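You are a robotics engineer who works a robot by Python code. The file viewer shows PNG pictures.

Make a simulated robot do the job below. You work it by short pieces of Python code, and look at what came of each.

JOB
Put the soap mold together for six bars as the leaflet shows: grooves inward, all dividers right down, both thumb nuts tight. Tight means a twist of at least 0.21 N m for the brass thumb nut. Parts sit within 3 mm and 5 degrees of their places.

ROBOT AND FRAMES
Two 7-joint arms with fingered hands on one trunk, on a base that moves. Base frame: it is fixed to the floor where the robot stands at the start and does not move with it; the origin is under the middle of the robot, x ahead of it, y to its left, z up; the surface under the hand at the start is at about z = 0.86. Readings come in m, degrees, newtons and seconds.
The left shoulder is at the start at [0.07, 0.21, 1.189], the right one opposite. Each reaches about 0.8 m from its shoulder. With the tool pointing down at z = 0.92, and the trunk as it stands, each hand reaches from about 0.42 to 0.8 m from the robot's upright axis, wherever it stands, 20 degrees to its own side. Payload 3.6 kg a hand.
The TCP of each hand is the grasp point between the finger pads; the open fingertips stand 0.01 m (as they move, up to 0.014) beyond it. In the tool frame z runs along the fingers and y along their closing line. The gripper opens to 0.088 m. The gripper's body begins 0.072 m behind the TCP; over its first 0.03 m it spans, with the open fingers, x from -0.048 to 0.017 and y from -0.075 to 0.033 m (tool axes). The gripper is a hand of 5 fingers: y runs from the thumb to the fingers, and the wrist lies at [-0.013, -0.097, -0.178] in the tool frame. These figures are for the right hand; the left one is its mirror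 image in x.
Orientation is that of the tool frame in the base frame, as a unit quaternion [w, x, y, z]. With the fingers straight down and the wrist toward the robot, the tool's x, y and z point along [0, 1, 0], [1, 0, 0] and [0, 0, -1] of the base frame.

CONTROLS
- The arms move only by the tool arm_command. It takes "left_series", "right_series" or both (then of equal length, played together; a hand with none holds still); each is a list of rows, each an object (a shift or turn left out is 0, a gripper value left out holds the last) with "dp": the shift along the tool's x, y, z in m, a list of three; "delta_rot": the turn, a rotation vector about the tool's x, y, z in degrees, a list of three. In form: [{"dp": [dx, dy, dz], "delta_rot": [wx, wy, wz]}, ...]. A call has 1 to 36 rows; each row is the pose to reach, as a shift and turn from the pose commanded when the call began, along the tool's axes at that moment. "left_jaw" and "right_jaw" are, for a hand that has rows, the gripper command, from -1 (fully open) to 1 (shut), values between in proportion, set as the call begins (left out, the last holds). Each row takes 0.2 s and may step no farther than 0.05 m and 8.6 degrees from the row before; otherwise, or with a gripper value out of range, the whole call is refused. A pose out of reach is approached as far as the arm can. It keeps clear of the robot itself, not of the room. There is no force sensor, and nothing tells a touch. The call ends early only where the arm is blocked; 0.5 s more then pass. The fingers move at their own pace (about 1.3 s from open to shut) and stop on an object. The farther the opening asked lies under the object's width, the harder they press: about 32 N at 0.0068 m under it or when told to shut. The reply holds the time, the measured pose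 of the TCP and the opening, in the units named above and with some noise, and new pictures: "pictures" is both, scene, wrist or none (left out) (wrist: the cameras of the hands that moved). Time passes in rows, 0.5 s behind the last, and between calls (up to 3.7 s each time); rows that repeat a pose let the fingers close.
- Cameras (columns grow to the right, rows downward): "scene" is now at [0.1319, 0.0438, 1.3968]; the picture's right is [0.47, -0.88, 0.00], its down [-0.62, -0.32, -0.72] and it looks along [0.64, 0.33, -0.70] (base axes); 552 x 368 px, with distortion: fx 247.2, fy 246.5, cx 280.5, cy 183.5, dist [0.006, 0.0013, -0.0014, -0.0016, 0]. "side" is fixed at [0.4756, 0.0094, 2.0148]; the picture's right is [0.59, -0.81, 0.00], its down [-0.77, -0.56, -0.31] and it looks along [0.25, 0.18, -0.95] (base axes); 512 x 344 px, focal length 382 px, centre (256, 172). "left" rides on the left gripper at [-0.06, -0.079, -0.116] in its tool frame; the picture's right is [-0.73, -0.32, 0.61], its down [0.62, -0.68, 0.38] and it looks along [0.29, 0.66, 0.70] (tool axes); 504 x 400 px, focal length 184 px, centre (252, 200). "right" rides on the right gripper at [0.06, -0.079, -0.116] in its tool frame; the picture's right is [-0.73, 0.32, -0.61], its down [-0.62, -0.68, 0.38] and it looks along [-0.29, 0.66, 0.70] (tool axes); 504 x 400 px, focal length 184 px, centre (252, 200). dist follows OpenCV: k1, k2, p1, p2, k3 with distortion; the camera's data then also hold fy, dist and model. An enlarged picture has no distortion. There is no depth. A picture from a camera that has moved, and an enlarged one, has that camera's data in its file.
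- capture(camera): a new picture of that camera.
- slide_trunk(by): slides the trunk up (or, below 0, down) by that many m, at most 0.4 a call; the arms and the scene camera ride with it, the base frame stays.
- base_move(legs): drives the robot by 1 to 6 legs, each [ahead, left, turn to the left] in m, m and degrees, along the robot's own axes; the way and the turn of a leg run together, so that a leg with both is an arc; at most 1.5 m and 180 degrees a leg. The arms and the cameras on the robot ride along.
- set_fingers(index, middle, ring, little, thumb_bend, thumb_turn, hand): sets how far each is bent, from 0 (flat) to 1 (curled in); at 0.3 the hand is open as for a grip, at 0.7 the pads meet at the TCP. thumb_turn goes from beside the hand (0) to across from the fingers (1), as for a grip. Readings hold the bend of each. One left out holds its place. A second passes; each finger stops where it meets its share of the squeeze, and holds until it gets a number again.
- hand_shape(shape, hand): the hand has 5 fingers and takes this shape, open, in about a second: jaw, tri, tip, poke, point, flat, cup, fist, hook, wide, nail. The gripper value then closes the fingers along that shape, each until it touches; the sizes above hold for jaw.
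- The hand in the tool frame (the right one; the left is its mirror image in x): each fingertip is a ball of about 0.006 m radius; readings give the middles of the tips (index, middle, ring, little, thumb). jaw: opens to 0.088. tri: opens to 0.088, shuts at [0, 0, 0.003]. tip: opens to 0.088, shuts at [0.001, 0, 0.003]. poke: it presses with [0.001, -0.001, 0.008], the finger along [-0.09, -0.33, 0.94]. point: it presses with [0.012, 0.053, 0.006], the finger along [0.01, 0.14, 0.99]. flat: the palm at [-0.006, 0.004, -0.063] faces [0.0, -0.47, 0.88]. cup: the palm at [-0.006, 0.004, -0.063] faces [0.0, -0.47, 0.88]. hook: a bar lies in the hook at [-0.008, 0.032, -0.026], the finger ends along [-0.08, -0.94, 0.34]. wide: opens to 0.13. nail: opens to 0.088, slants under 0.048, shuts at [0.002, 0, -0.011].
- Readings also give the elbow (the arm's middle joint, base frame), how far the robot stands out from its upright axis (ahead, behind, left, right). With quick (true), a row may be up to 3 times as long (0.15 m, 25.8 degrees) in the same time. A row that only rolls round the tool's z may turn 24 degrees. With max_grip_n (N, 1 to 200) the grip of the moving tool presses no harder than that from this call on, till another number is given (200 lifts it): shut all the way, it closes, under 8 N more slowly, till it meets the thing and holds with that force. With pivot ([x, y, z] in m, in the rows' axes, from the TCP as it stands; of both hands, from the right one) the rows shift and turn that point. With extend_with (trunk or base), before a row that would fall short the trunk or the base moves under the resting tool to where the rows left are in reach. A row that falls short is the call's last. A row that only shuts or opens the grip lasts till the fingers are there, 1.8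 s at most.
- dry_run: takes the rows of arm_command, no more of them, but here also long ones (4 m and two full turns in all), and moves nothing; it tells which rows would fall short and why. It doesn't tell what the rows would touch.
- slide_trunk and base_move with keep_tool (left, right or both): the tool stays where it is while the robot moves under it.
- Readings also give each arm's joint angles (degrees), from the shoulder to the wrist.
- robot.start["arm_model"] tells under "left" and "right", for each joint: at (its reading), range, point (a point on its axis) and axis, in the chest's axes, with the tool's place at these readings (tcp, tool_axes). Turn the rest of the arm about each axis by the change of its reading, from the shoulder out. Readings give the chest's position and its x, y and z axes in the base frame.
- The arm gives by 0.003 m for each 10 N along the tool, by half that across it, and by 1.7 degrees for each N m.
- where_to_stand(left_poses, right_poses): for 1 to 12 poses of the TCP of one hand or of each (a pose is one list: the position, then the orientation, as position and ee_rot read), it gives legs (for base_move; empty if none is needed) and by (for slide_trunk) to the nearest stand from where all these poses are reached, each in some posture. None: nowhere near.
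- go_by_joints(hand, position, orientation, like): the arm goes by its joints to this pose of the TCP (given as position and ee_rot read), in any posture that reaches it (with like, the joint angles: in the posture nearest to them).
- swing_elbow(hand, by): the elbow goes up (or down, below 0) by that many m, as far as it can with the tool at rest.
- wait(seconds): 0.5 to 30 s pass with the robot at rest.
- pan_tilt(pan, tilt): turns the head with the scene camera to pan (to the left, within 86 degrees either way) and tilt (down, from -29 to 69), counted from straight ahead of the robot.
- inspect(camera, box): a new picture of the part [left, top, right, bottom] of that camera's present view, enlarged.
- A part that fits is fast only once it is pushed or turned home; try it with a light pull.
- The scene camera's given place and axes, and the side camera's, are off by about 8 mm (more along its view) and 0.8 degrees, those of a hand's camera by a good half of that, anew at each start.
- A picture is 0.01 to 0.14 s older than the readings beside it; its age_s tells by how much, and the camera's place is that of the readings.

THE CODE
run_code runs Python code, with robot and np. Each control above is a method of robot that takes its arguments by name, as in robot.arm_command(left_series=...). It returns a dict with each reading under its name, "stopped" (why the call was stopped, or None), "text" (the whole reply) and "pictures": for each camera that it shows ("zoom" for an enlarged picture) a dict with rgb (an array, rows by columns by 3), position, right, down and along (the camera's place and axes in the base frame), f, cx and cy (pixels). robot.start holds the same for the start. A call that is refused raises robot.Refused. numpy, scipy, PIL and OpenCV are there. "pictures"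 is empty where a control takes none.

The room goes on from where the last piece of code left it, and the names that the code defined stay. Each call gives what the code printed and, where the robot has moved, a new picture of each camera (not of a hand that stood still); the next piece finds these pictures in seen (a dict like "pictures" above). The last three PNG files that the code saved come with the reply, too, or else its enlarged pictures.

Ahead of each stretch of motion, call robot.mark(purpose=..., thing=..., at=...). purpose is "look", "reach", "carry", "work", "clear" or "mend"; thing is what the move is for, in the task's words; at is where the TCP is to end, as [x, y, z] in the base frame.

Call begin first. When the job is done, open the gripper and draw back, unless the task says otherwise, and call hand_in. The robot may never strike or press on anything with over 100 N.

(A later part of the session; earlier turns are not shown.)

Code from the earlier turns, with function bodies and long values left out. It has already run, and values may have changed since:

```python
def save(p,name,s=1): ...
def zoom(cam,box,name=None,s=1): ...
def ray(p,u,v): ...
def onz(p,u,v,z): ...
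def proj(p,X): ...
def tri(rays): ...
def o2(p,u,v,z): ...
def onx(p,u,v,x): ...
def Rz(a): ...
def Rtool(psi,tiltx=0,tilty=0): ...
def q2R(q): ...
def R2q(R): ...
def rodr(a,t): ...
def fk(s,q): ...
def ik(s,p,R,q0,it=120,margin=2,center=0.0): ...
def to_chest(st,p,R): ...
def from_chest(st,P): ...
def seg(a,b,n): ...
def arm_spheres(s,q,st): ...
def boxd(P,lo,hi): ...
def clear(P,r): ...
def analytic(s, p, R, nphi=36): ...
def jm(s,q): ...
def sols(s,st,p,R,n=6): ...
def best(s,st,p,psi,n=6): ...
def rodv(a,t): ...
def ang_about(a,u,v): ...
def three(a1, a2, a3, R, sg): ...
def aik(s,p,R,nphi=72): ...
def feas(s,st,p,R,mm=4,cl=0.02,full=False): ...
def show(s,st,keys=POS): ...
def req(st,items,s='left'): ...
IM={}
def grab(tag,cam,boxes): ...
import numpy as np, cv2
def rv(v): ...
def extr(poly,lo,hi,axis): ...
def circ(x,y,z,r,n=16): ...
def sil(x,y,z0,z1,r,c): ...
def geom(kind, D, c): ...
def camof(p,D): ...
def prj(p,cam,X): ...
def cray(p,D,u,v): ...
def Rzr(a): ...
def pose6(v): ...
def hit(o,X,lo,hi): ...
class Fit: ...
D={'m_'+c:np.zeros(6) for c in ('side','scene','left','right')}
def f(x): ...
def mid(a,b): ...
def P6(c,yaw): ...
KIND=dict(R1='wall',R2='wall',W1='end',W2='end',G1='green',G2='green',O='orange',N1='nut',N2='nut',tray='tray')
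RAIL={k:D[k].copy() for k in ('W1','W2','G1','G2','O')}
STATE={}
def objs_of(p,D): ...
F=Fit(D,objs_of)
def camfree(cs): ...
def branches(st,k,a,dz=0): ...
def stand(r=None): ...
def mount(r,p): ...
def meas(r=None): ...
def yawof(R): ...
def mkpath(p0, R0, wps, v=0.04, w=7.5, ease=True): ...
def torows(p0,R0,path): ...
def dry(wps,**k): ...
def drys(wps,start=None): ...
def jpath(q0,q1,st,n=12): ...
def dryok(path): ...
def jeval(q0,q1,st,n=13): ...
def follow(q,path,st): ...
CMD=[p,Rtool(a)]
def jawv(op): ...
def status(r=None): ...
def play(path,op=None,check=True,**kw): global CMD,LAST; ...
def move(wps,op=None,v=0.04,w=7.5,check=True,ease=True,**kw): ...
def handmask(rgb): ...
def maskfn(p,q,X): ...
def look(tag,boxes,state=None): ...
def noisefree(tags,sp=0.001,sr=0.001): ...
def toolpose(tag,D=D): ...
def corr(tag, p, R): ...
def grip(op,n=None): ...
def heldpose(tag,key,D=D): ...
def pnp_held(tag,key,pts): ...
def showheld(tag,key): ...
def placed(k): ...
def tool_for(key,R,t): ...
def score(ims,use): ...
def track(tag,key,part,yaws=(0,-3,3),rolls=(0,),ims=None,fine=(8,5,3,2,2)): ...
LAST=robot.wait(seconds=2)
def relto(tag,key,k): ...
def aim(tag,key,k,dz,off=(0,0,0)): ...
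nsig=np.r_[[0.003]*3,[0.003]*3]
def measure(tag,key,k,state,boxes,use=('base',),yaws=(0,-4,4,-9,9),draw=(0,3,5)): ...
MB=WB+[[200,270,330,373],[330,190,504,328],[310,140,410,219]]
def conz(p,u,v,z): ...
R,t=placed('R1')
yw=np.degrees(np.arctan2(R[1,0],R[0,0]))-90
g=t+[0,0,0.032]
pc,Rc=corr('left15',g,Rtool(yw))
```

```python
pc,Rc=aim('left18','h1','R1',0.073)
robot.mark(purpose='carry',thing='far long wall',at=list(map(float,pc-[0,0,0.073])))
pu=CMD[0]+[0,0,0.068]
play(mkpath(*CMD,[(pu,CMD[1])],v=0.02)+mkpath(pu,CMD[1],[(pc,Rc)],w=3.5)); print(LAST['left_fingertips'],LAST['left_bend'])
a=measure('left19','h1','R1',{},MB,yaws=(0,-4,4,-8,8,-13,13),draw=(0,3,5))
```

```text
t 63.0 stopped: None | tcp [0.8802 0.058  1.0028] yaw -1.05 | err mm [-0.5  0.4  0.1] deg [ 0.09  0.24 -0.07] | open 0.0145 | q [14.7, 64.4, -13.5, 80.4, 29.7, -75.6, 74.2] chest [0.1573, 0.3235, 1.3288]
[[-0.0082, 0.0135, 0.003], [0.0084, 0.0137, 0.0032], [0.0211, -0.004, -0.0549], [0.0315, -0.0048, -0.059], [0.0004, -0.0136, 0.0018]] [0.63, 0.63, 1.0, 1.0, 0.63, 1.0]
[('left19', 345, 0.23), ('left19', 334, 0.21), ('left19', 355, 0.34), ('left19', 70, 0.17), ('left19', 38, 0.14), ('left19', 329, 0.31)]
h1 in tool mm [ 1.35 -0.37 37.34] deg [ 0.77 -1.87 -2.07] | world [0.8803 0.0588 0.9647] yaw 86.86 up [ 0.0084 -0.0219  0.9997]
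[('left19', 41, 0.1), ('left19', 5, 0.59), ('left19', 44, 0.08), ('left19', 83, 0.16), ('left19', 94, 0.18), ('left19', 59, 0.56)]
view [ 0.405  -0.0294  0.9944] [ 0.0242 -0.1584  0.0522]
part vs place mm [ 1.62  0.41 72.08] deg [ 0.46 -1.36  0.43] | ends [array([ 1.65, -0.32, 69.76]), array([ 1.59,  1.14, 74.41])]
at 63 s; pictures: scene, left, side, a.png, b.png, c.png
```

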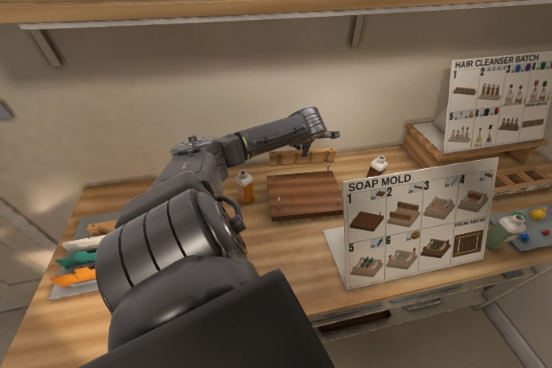

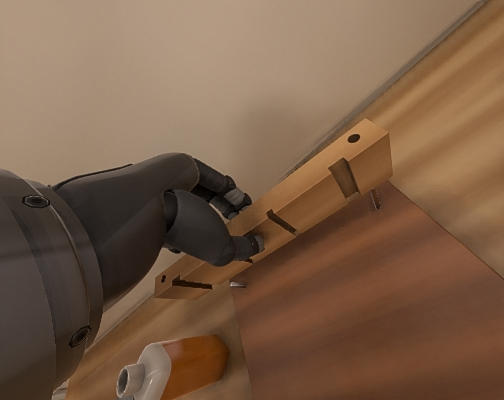

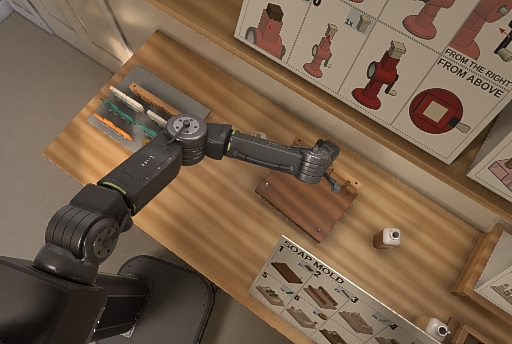

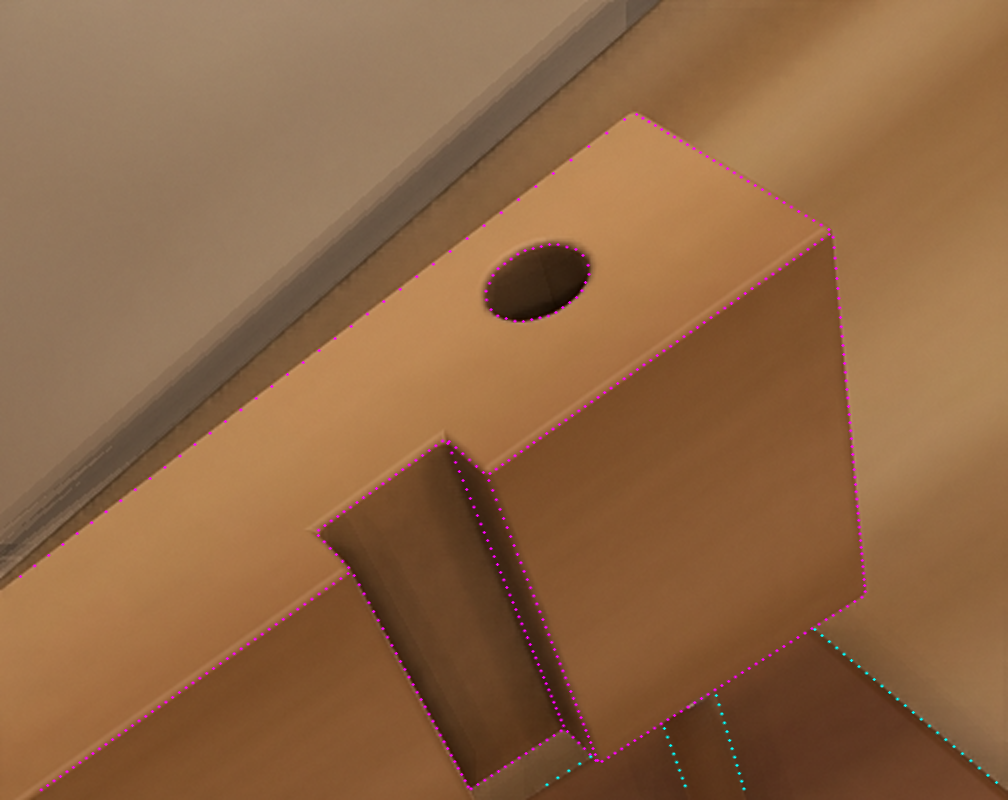

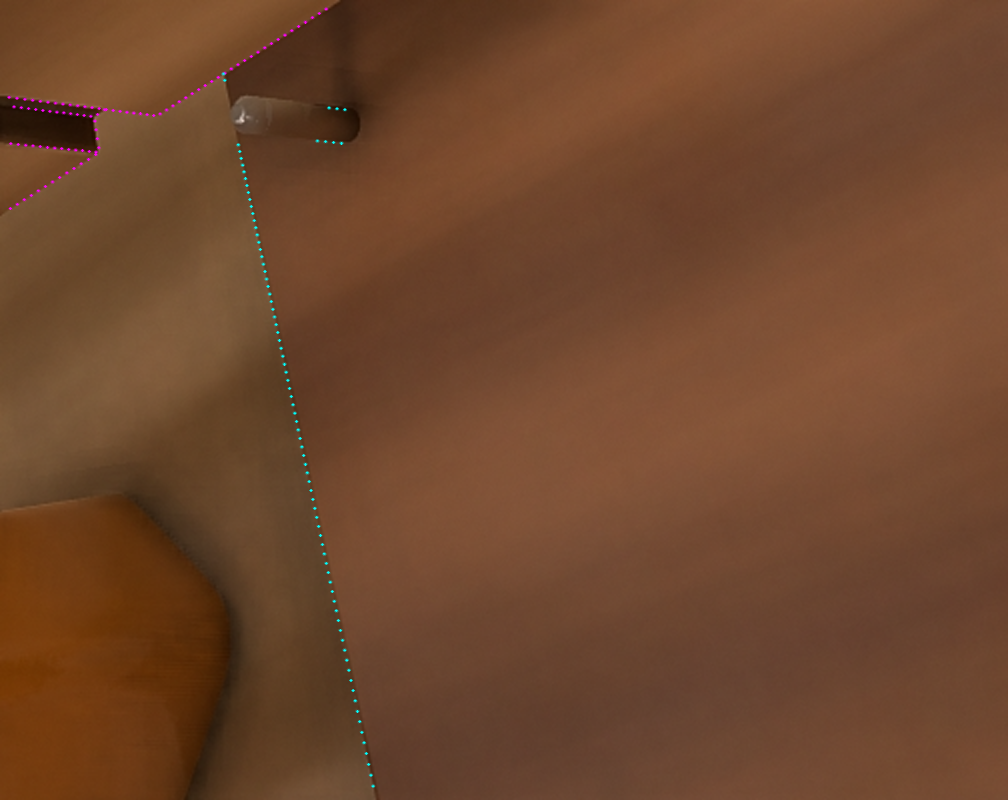

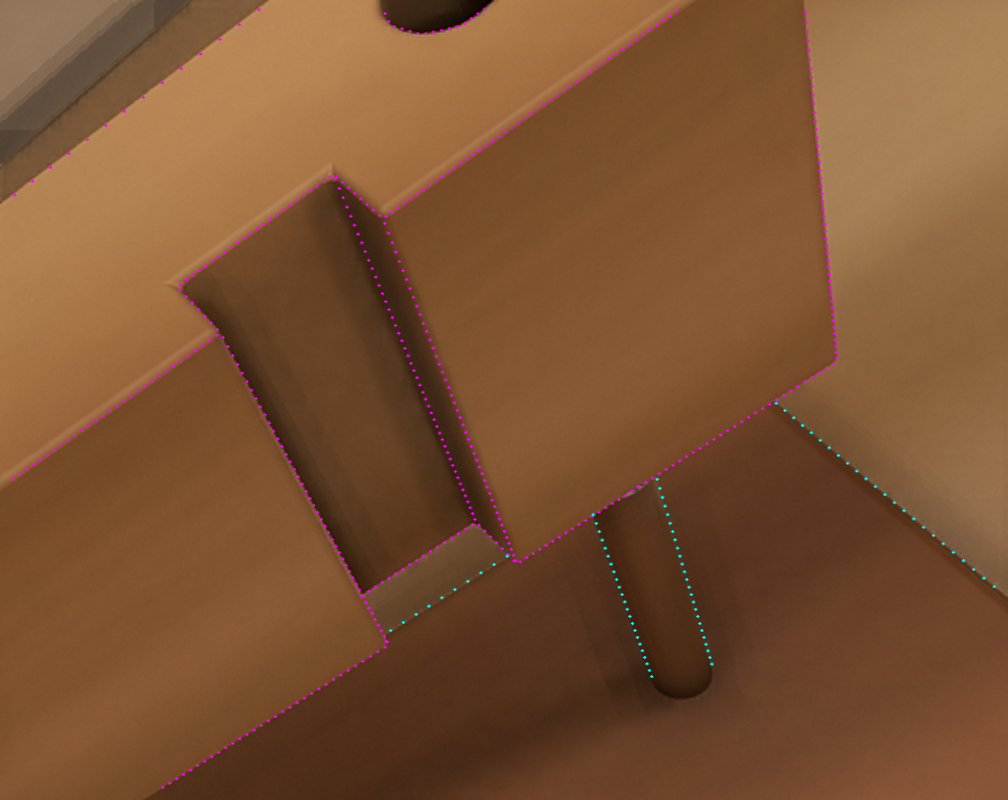

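```python
_geom0=geom
def arc(x,y,z,r,c,n=5):
    a0=np.arctan2(c[1]-y,c[0]-x); t=a0+np.linspace(-1.25,1.25,n+1); k=r*1.02; P=np.c_[x+k*np.cos(t),y+k*np.sin(t),np.full(n+1,z)]; return np.stack([P[:-1],P[1:]],1)
def geom(kind,D,c):
    E,B=_geom0(kind,D,c)
    if kind=='base':
        g=lambda k:D[k][0]; a,b=g('pa'),g('pb')
        E=np.concatenate([E]+[arc(sx*a,sy*b,0.0001,g('pr'),c) for sx in(1,-1) for sy in (1,-1)]+[circ(s*a,s*b,g('sH'),g('str'),8) for s in (1,-1)])
    return E,B
D['str']=np.array([0.0018])
def objs_of(p,D):
    st=STATE.get(p['tag'],{}); out=[]; zt=D['zt'][0]
    for k,kind in KIND.items():
        w=st.get(k,'rack')
        if w=='rack': R,t=pose6(D[k]); out.append((k,kind,(R,t+[0,0,zt])))
        elif w=='mold':
            Rb,tb=pose6(D['base']); R,t=pose6(D['in_'+k]); out.append((k,kind,(Rb@R,Rb@t+tb)))
        elif w=='gone': pass
        else: out.append(('H'+k,kind,heldpose(p.get('ltag',p['tag']),w,D)))
    for k,v in RAIL.items(): R,t=pose6(v); out.append(('rail'+k,'rail',(R,t+[0,0,zt])))
    out.append(('base','base',pose6(D['base'])))
    return out
F.objs_of=objs_of
bt=['left2','left3','left8','scene1','scene2','side0','left0','right0']
ims=[p for t_ in bt for p in IM[t_]]
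free={**noisefree(['left2','left3','left8','scene2'],0.002,0.002),'base':(None,[0.002,0.002,0.002,0.003,0,0])}
for k in ('bL','bW','pa','pb','pr','sr','sH','str'): free[k]=(None,0.001 if k!='pa' else 0.0001)
F.run(ims,free,use=['base'],rads=(4,3,2,2),verbose=False)
print({k:float(round(D[k][0]*1000,2)) for k in ('bL','bW','pa','pb','pr','sr','sH','str')},D['base'],np.degrees(D['base'][3]))
for t_ in ('left2','left3','left8'): print(t_,D['n_'+t_][:3]*1000,np.degrees(D['n_'+t_][3:]))
F.draw(IM['left8'][5],'a.png');F.draw(IM['left3'][1],'b.png');
pb=D['pb'][0]; D['in_R1'][1]=-(pb-0.002); D['in_R2'][1]=pb-0.002
F.run(a,{'n_left19':(np.zeros(6),nsig)},use=['base'],rads=(5,3,2,2)); relto('left19','h1','R1')
def other(ltag,cam,boxes,use=('base',)):
    tag=cam+'_'+ltag; IM[tag]=[]; b=grab(tag,cam,boxes); STATE[tag]=STATE[ltag]
    for p in b: p['ltag']=ltag
    D['n_'+tag]=np.zeros(6)
    if cam=='scene': F.run(b,{'n_'+tag:(np.zeros(6),np.r_[[0.001]*3,[0.002]*3])},use=list(use),rads=(6,4,2,2))
    return b
b=other('left19','scene',[[256,135,348,224]]); F.draw(b[0],'c.png');
```

```text
{'bL': 248.81, 'bW': 188.88, 'pa': 97.95, 'pb': 72.08, 'pr': 2.6, 'sr': 2.95, 'sH': 64.72, 'str': 1.99} [0.8118 0.0619 0.8919 1.5082 0.     0.    ] 86.4112820982416
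left2 [ 0.1699 -0.0535 -0.6164] [-0.0284  0.055  -0.0279]
left3 [0.4342 0.4102 1.3862] [-0.0016 -0.0864  0.061 ]
left8 [-0.0117 -0.0716  0.3482] [ 0.0103 -0.0535 -0.0134]
[('left19', 41, 0.13), ('left19', 5, 0.05), ('left19', 42, 0.06), ('left19', 87, 0.18), ('left19', 99, 0.14), ('left19', 64, 0.25)]
part vs place mm [ 1.57  0.45 72.09] deg [ 0.48 -1.38  0.42] | ends [array([ 1.6 , -0.27, 69.73]), array([ 1.54,  1.16, 74.45])]
[('scene_left19', 251, 0.16)]
at 63 s; pictures: a.png, b.png, c.png
```

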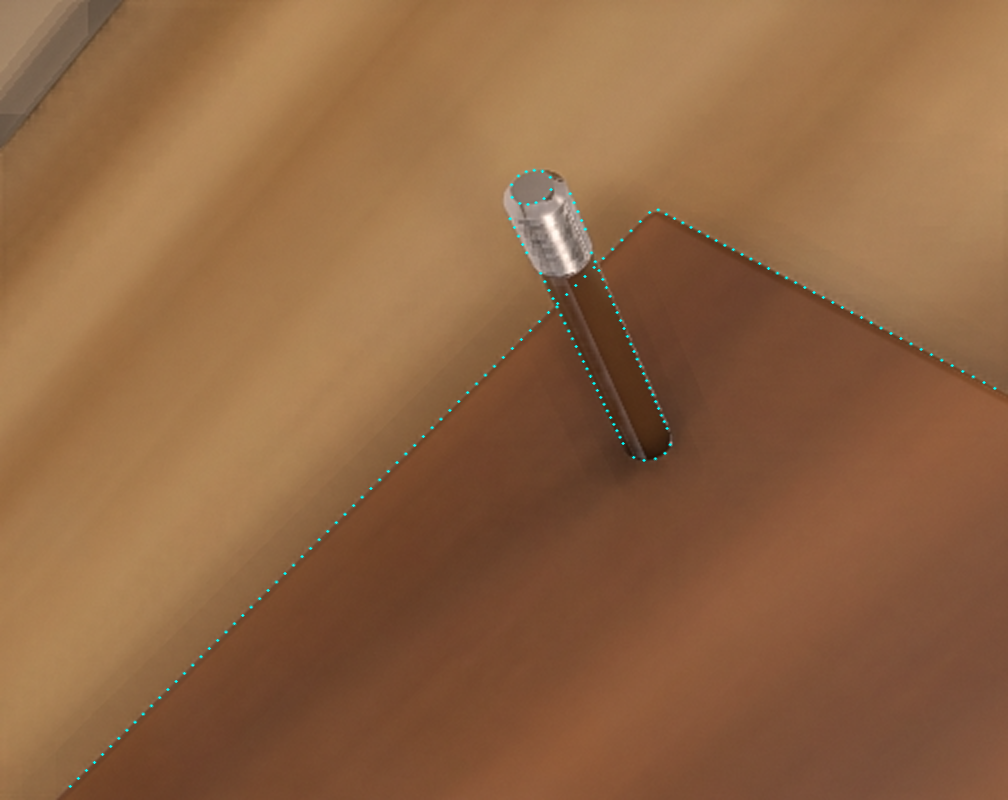

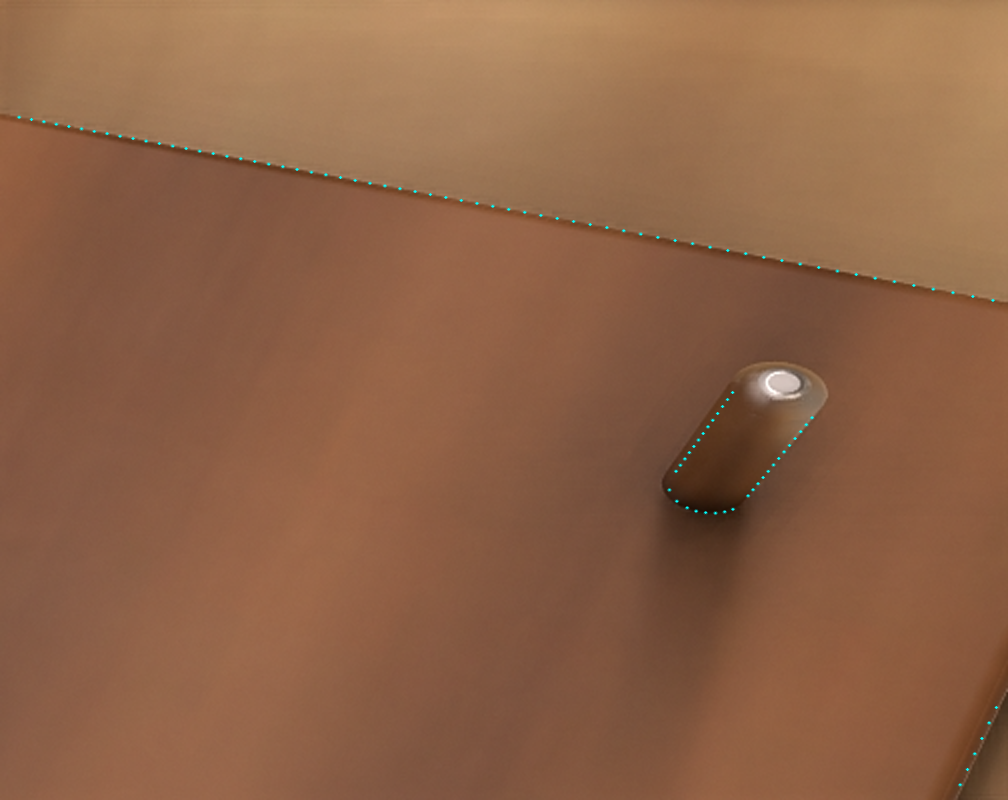

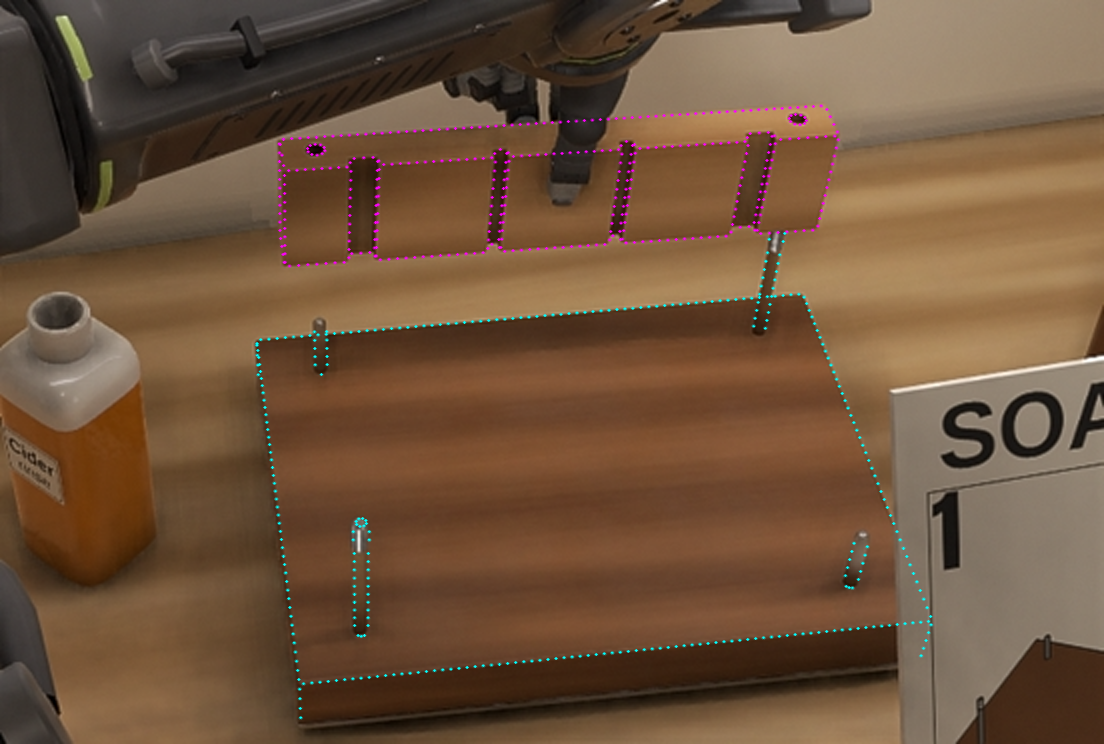

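```python
pc,Rc=aim('left19','h1','R1',0.070); print((pc-CMD[0])*1000)
play([(pc,Rc),(pc-[0,0,0.002],Rc),(pc-[0,0,0.006],Rc),(pc-[0,0,0.011],Rc),(pc-[0,0,0.016],Rc)]); print(LAST['left_fingertips'],LAST['left_bend'])
a=measure('left20','h1','R1',{},MB,yaws=(0,-3,3),draw=(0,3,5))
```

```text
[ 0.0852 -0.6796 -2.074 ]
t 64.5 stopped: None | tcp [0.8811 0.0568 0.985 ] yaw -1.20 | err mm [ 0.3 -0.2  0.4] deg [-0.05  0.09  0.19] | open 0.0149 | q [13.0, 63.2, -13.3, 79.2, 28.2, -72.1, 75.8] chest [0.1573, 0.3234, 1.3288]
[[-0.0072, 0.0124, 0.0037], [0.0072, 0.0143, 0.0033], [0.0211, -0.004, -0.0549], [0.0315, -0.0048, -0.059], [-0.0002, -0.0146, 0.002]] [0.63, 0.63, 1.0, 1.0, 0.62, 1.0]
[('left20', 341, 0.24), ('left20', 326, 0.21), ('left20', 344, 0.3), ('left20', 64, 0.21), ('left20', 42, 0.11), ('left20', 326, 0.28)]
h1 in tool mm [ 1.31 -0.65 37.43] deg [ 0.84 -1.32 -2.93] | world [0.8814 0.0561 0.9468] yaw 85.90 up [-0.0001  0.0138  0.9999]
[('left20', 30, 0.1), ('left20', 0, 0), ('left20', 47, 0.1), ('left20', 83, 0.2), ('left20', 83, 0.12), ('left20', 45, 0.38)]
view [-0.4132  0.0764  0.8429] [-0.0693 -0.079   0.0786]
part vs place mm [-0.4  -0.26 54.6 ] deg [-0.03  0.66 -0.49] | ends [array([-0.39,  0.58, 55.73]), array([-0.41, -1.1 , 53.46])]
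at 65 s; pictures: scene, left, side, a.png, b.png, c.png
```

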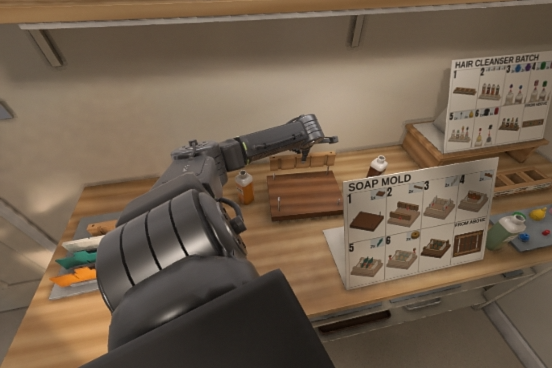

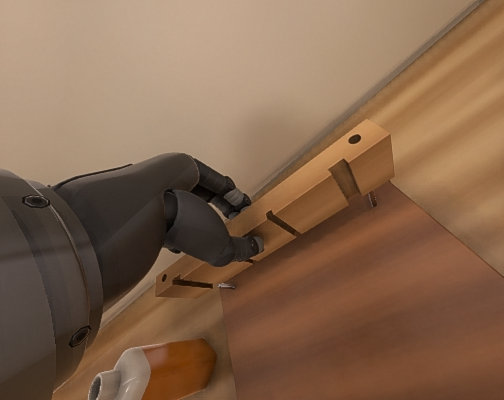

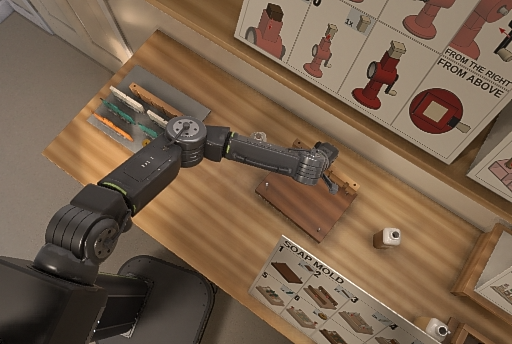

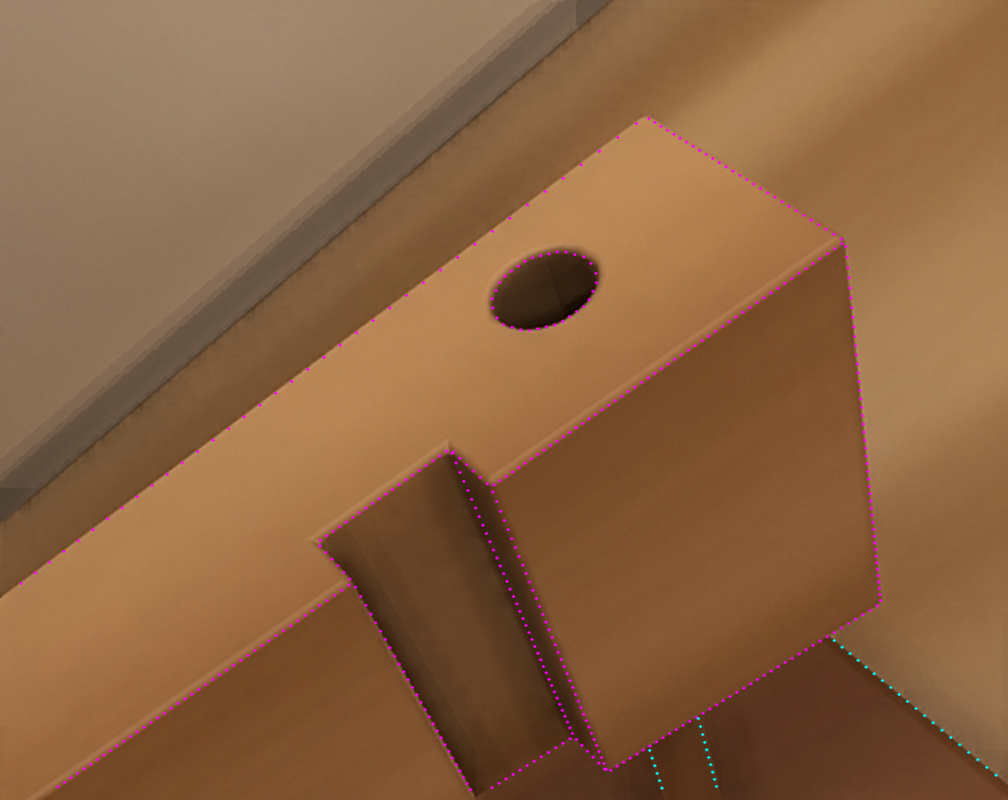

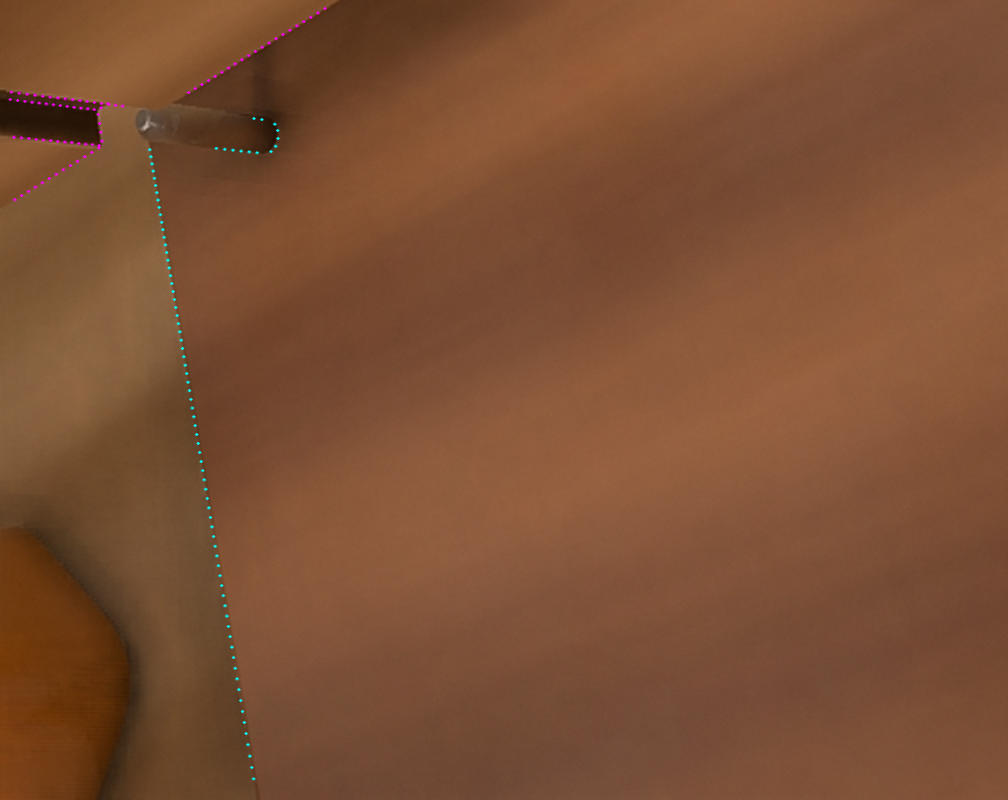

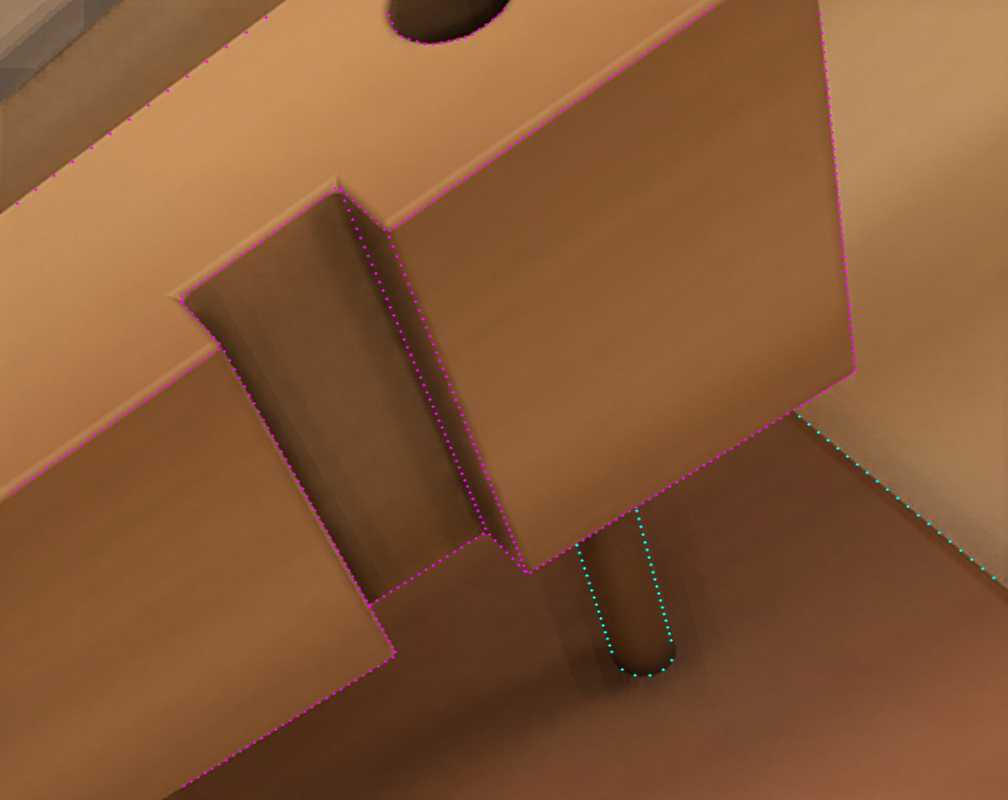

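```python
pc,Rc=aim('left20','h1','R1',0.035)
move([(pc,Rc)],v=0.007,ease=False)
a=measure('left21','h1','R1',{},MB,yaws=(0,-2,2),draw=())
e,Re=relto('left21','h1','R1'); end=e+Re@np.array([0.098,0,0])-[0.098,0,0]
if abs(end[1])<0.002 and abs(end[0])<0.0015 and abs(end[2]-0.035)<0.003:
    pc,Rc=aim('left21','h1','R1',0.033)
    play([(pc-[0,0,d],Rc) for d in (0,0.004,0.009,0.016,0.023,0.029,0.0335)]); print(LAST['left_fingertips'])
    a=measure('left22','h1','R1',{},MB,yaws=(0,-2,2),draw=(0,3))
```

```text
t 65.6 stopped: None | tcp [0.88   0.0571 0.965 ] yaw -1.12 | err mm [-0.5  0.1 -0. ] deg [-0.15  0.01 -0.21] | open 0.0149 | q [13.5, 61.2, -14.5, 77.0, 26.3, -70.6, 75.8] chest [0.1573, 0.3234, 1.3288]
[('left21', 343, 0.21), ('left21', 324, 0.2), ('left21', 318, 0.35), ('left21', 72, 0.29), ('left21', 36, 0.11), ('left21', 324, 0.25)]
h1 in tool mm [ 1.61 -0.75 37.49] deg [ 1.01 -1.82 -1.58] | world [0.8798 0.0576 0.9281] yaw 87.25 up [ 0.0035 -0.0045  1.    ]
[('left21', 27, 0.22), ('left21', 0, 0), ('left21', 37, 0.08), ('left21', 76, 0.19), ('left21', 62, 0.12), ('left21', 30, 0.3)]
view [-0.3911 -0.3782  0.3041] [-0.0202  0.0262 -0.0547]
part vs place mm [ 0.1   1.45 36.29] deg [ 0.23 -0.2   0.88] | ends [array([ 0.11, -0.06, 35.95]), array([ 0.09,  2.96, 36.63])]
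part vs place mm [ 0.1   1.45 36.29] deg [ 0.23 -0.2   0.88] | ends [array([ 0.11, -0.06, 35.95]), array([ 0.09,  2.96, 36.63])]
at 66 s; pictures: scene, left, side, 320_zoom.png, 321_zoom.png, 322_zoom.png
```

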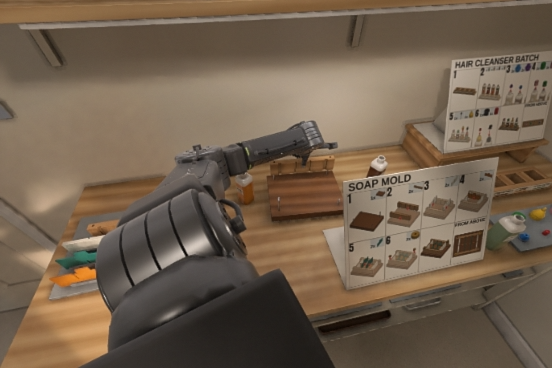

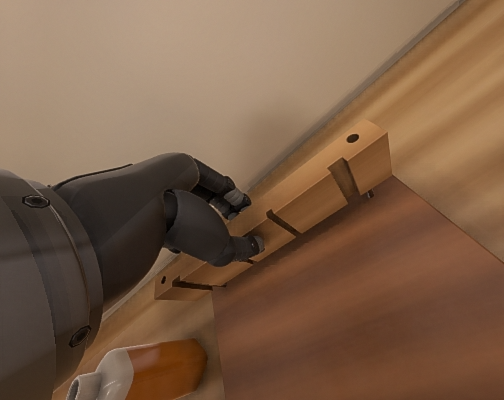

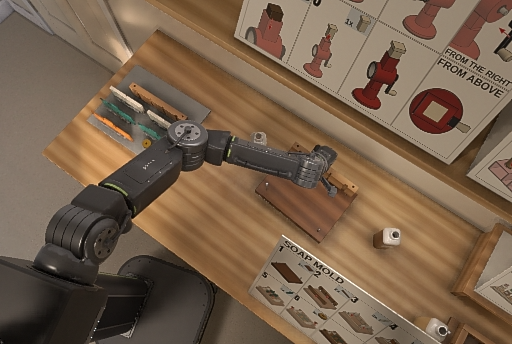

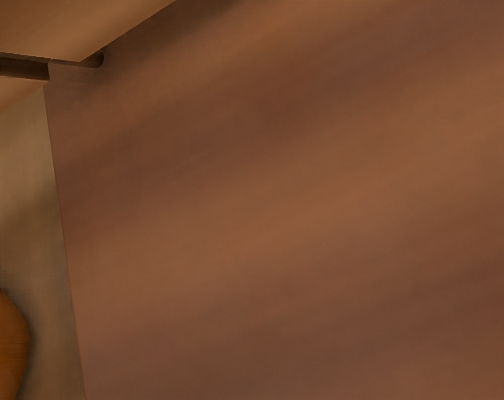

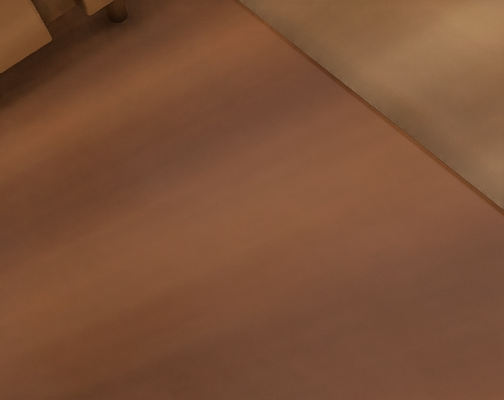

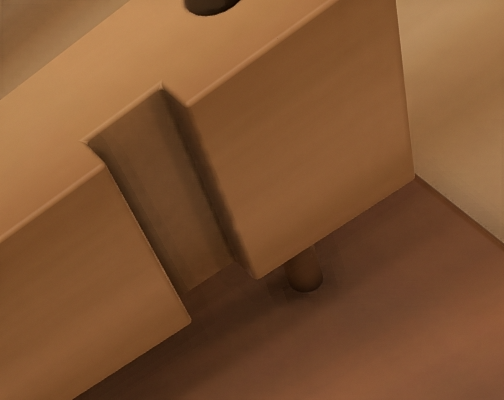

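```python
pc,Rc=aim('left21','h1','R1',0.034)
play([(pc,Rc)])
a=measure('left22','h1','R1',{},MB,yaws=(0,-2,2),draw=())
e,Re=relto('left22','h1','R1'); end=e+Re@np.array([0.098,0,0])-[0.098,0,0]
if abs(end[1])<0.0015 and abs(end[0])<0.0015:
    pc,Rc=aim('left22','h1','R1',0.032)
    play([(pc-[0,0,d],Rc) for d in (0,0.004,0.009,0.016,0.023,0.029,0.0325)]); print(LAST['left_fingertips'])
    a=measure('left23','h1','R1',{},MB,yaws=(0,-2,2),draw=(0,3))
```

```text
t 66.1 stopped: None | tcp [0.8794 0.0566 0.9645] yaw -1.60 | err mm [-2.4 -0.3  1.7] deg [-0.02 -0.18  0.19] | open 0.0149 | q [13.2, 61.1, -14.6, 76.9, 26.0, -69.8, 75.8] chest [0.1573, 0.3234, 1.3288]
[('left22', 354, 0.2), ('left22', 332, 0.16), ('left22', 346, 0.34), ('left22', 69, 0.19), ('left22', 36, 0.13), ('left22', 339, 0.19)]
h1 in tool mm [ 1.65 -0.79 37.5 ] deg [ 1.03 -1.85 -1.59] | world [0.8808 0.0569 0.9252] yaw 86.75 up [-0.0015 -0.0039  1.    ]
[('left22', 27, 0.36), ('left22', 0, 0), ('left22', 38, 0.24), ('left22', 64, 0.34), ('left22', 58, 0.17), ('left22', 30, 0.46)]
view [-1.9913  0.9549 -1.1416] [-0.0154  0.1121 -0.2494]
part vs place mm [ 0.63  1.83 34.57] deg [-0.07  0.01  0.48] | ends [array([ 0.64,  1.02, 34.58]), array([ 0.63,  2.65, 34.55])]
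part vs place mm [ 0.63  1.83 34.57] deg [-0.07  0.01  0.48] | ends [array([ 0.64,  1.02, 34.58]), array([ 0.63,  2.65, 34.55])]
at 66 s; pictures: scene, side, 330_zoom.png, 331_zoom.png, 332_zoom.png
```

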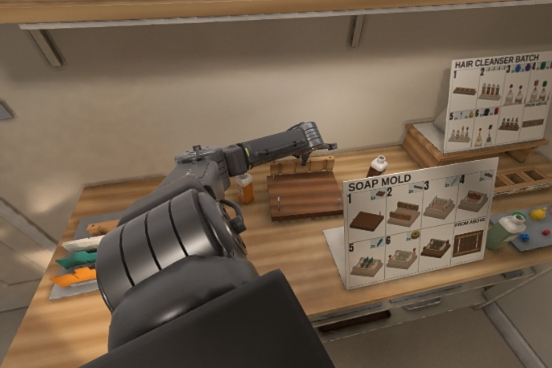

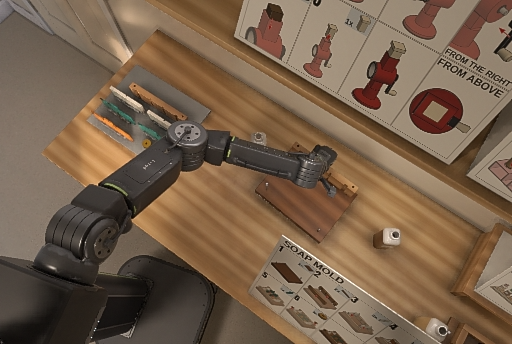

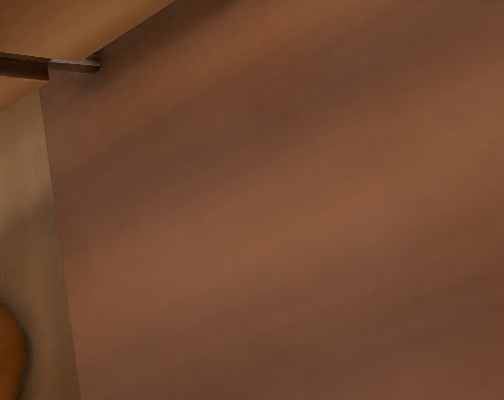

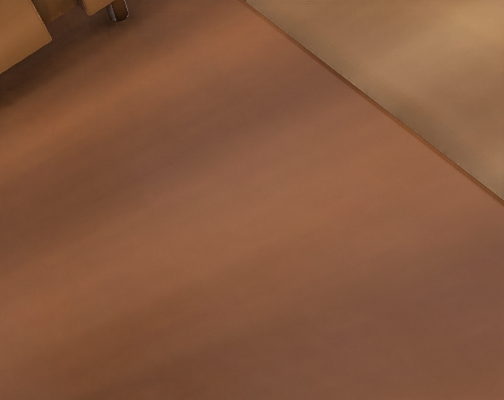

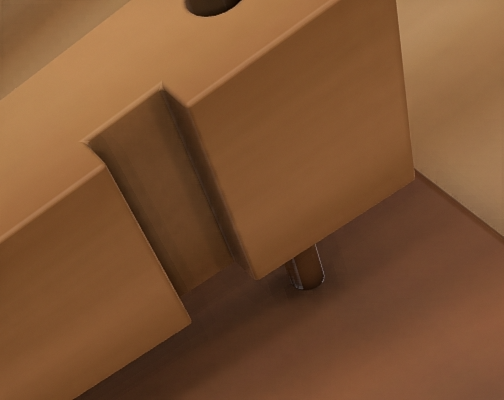

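```python
pc,Rc=aim('left22','h1','R1',0.034,off=(0,0.0003,0))
play([(pc,Rc),(pc,Rc)])
a=measure('left23','h1','R1',{},MB,yaws=(0,-2,2),draw=(3,))
e,Re=relto('left23','h1','R1'); end=e+Re@np.array([0.098,0,0])-[0.098,0,0]
if abs(end[1])<0.0015 and abs(end[0])<0.0015:
    pc,Rc=CMD[0].copy(),CMD[1].copy(); h=e[2]
    play([(pc-[0,0,d],Rc) for d in (0.003,0.007,0.012,0.018,0.024,h-0.004,h)]); print(LAST['left_fingertips'])
    a=measure('left24','h1','R1',{},MB,yaws=(0,-2,2),draw=(0,3))
```

```text
t 66.6 stopped: None | tcp [0.8819 0.0559 0.9622] yaw -2.25 | err mm [-1.5 -0.3  0. ] deg [ 0.06 -0.18  0.01] | open 0.0149 | q [13.5, 61.0, -14.7, 76.2, 26.2, -69.2, 74.9] chest [0.1572, 0.3234, 1.3288]
[('left23', 345, 0.22), ('left23', 329, 0.16), ('left23', 330, 0.34), ('left23', 57, 0.24), ('left23', 38, 0.14), ('left23', 325, 0.27)]
h1 in tool mm [ 1.62 -0.8  37.5 ] deg [ 1.05 -1.8  -1.79] | world [0.8825 0.0563 0.9247] yaw 86.09 up [-0.0013 -0.0035  1.    ]
[('left23', 26, 0.09), ('left23', 0, 0), ('left23', 29, 0.05), ('left23', 65, 0.17), ('left23', 57, 0.08), ('left23', 27, 0.09)]
view [-0.9599  0.0358  0.4373] [-0.0238  0.0051  0.0456]
part vs place mm [-0.14 -1.3  33.01] deg [-0.03 -0.24 -0.34] | ends [array([-0.14, -0.71, 32.6 ]), array([-0.15, -1.89, 33.42])]
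part vs place mm [-0.14 -1.3  33.01] deg [-0.03 -0.24 -0.34] | ends [array([-0.14, -0.71, 32.6 ]), array([-0.15, -1.89, 33.42])]
at 67 s; pictures: scene, side, a.png
```

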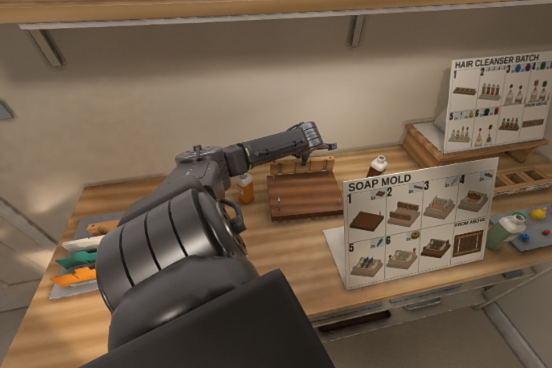

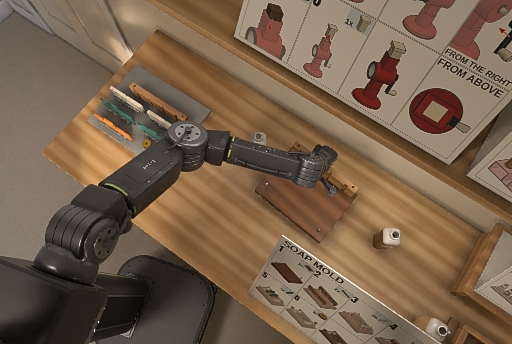

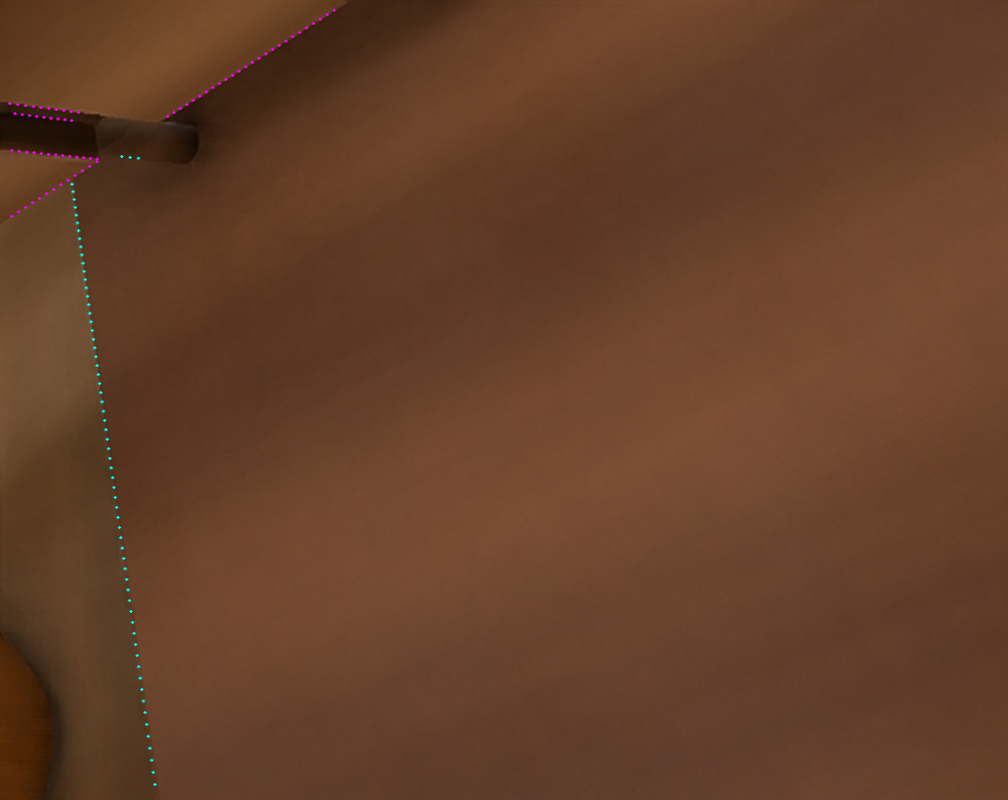

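```python
Rb,tb=pose6(D['base'])
pc=CMD[0]+Rb@np.array([0,0.0008,0]); Rc=Rz(0.15)@CMD[1]; h=0.033
play([(pc-[0,0,d],Rc) for d in (0.001,0.003,0.006,0.011,0.017,0.024,h-0.003,h)]); print(LAST['left_fingertips'])
a=measure('left24','h1','R1',{},MB,yaws=(0,-2,2),draw=(0,3))
```

```text
t 68.7 stopped: None | tcp [0.8831 0.0566 0.943 ] yaw -2.33 | err mm [ 0.5  0.4 13.8] deg [ 0.37 -1.   -0.21] | open 0.0149 | q [15.2, 58.0, -16.3, 71.4, 23.2, -66.2, 74.2] chest [0.1519, 0.3272, 1.3289]
[[-0.0067, 0.012, 0.0022], [0.0073, 0.0118, 0.0028], [0.0211, -0.004, -0.0549], [0.0315, -0.0048, -0.059], [0.0013, -0.0145, 0.0017]]
[('left24', 113, 1.1), ('left24', 110, 1.09), ('left24', 117, 0.96), ('left24', 22, 0.5), ('left24', 14, 0.62), ('left24', 113, 0.91)]
h1 in tool mm [-0.76 -1.28 32.79] deg [ 1.15  0.65 -1.77] | world [0.8827 0.0547 0.9111] yaw 85.99 up [-0.0096  0.0335  0.9994]
[('left24', 14, 0.05), ('left24', 0, 0), ('left24', 26, 0.11), ('left24', 43, 0.44), ('left24', 31, 0.05), ('left24', 14, 0.05)]
view [-0.3872  0.7772  0.5808] [0.0273 0.0093 0.0505]
part vs place mm [-1.84 -1.22 18.68] deg [-0.68  1.86 -0.47] | ends [array([-1.79, -0.4 , 21.86]), array([-1.9 , -2.04, 15.5 ])]
at 69 s; pictures: scene, right, left, side, a.png, b.png
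```

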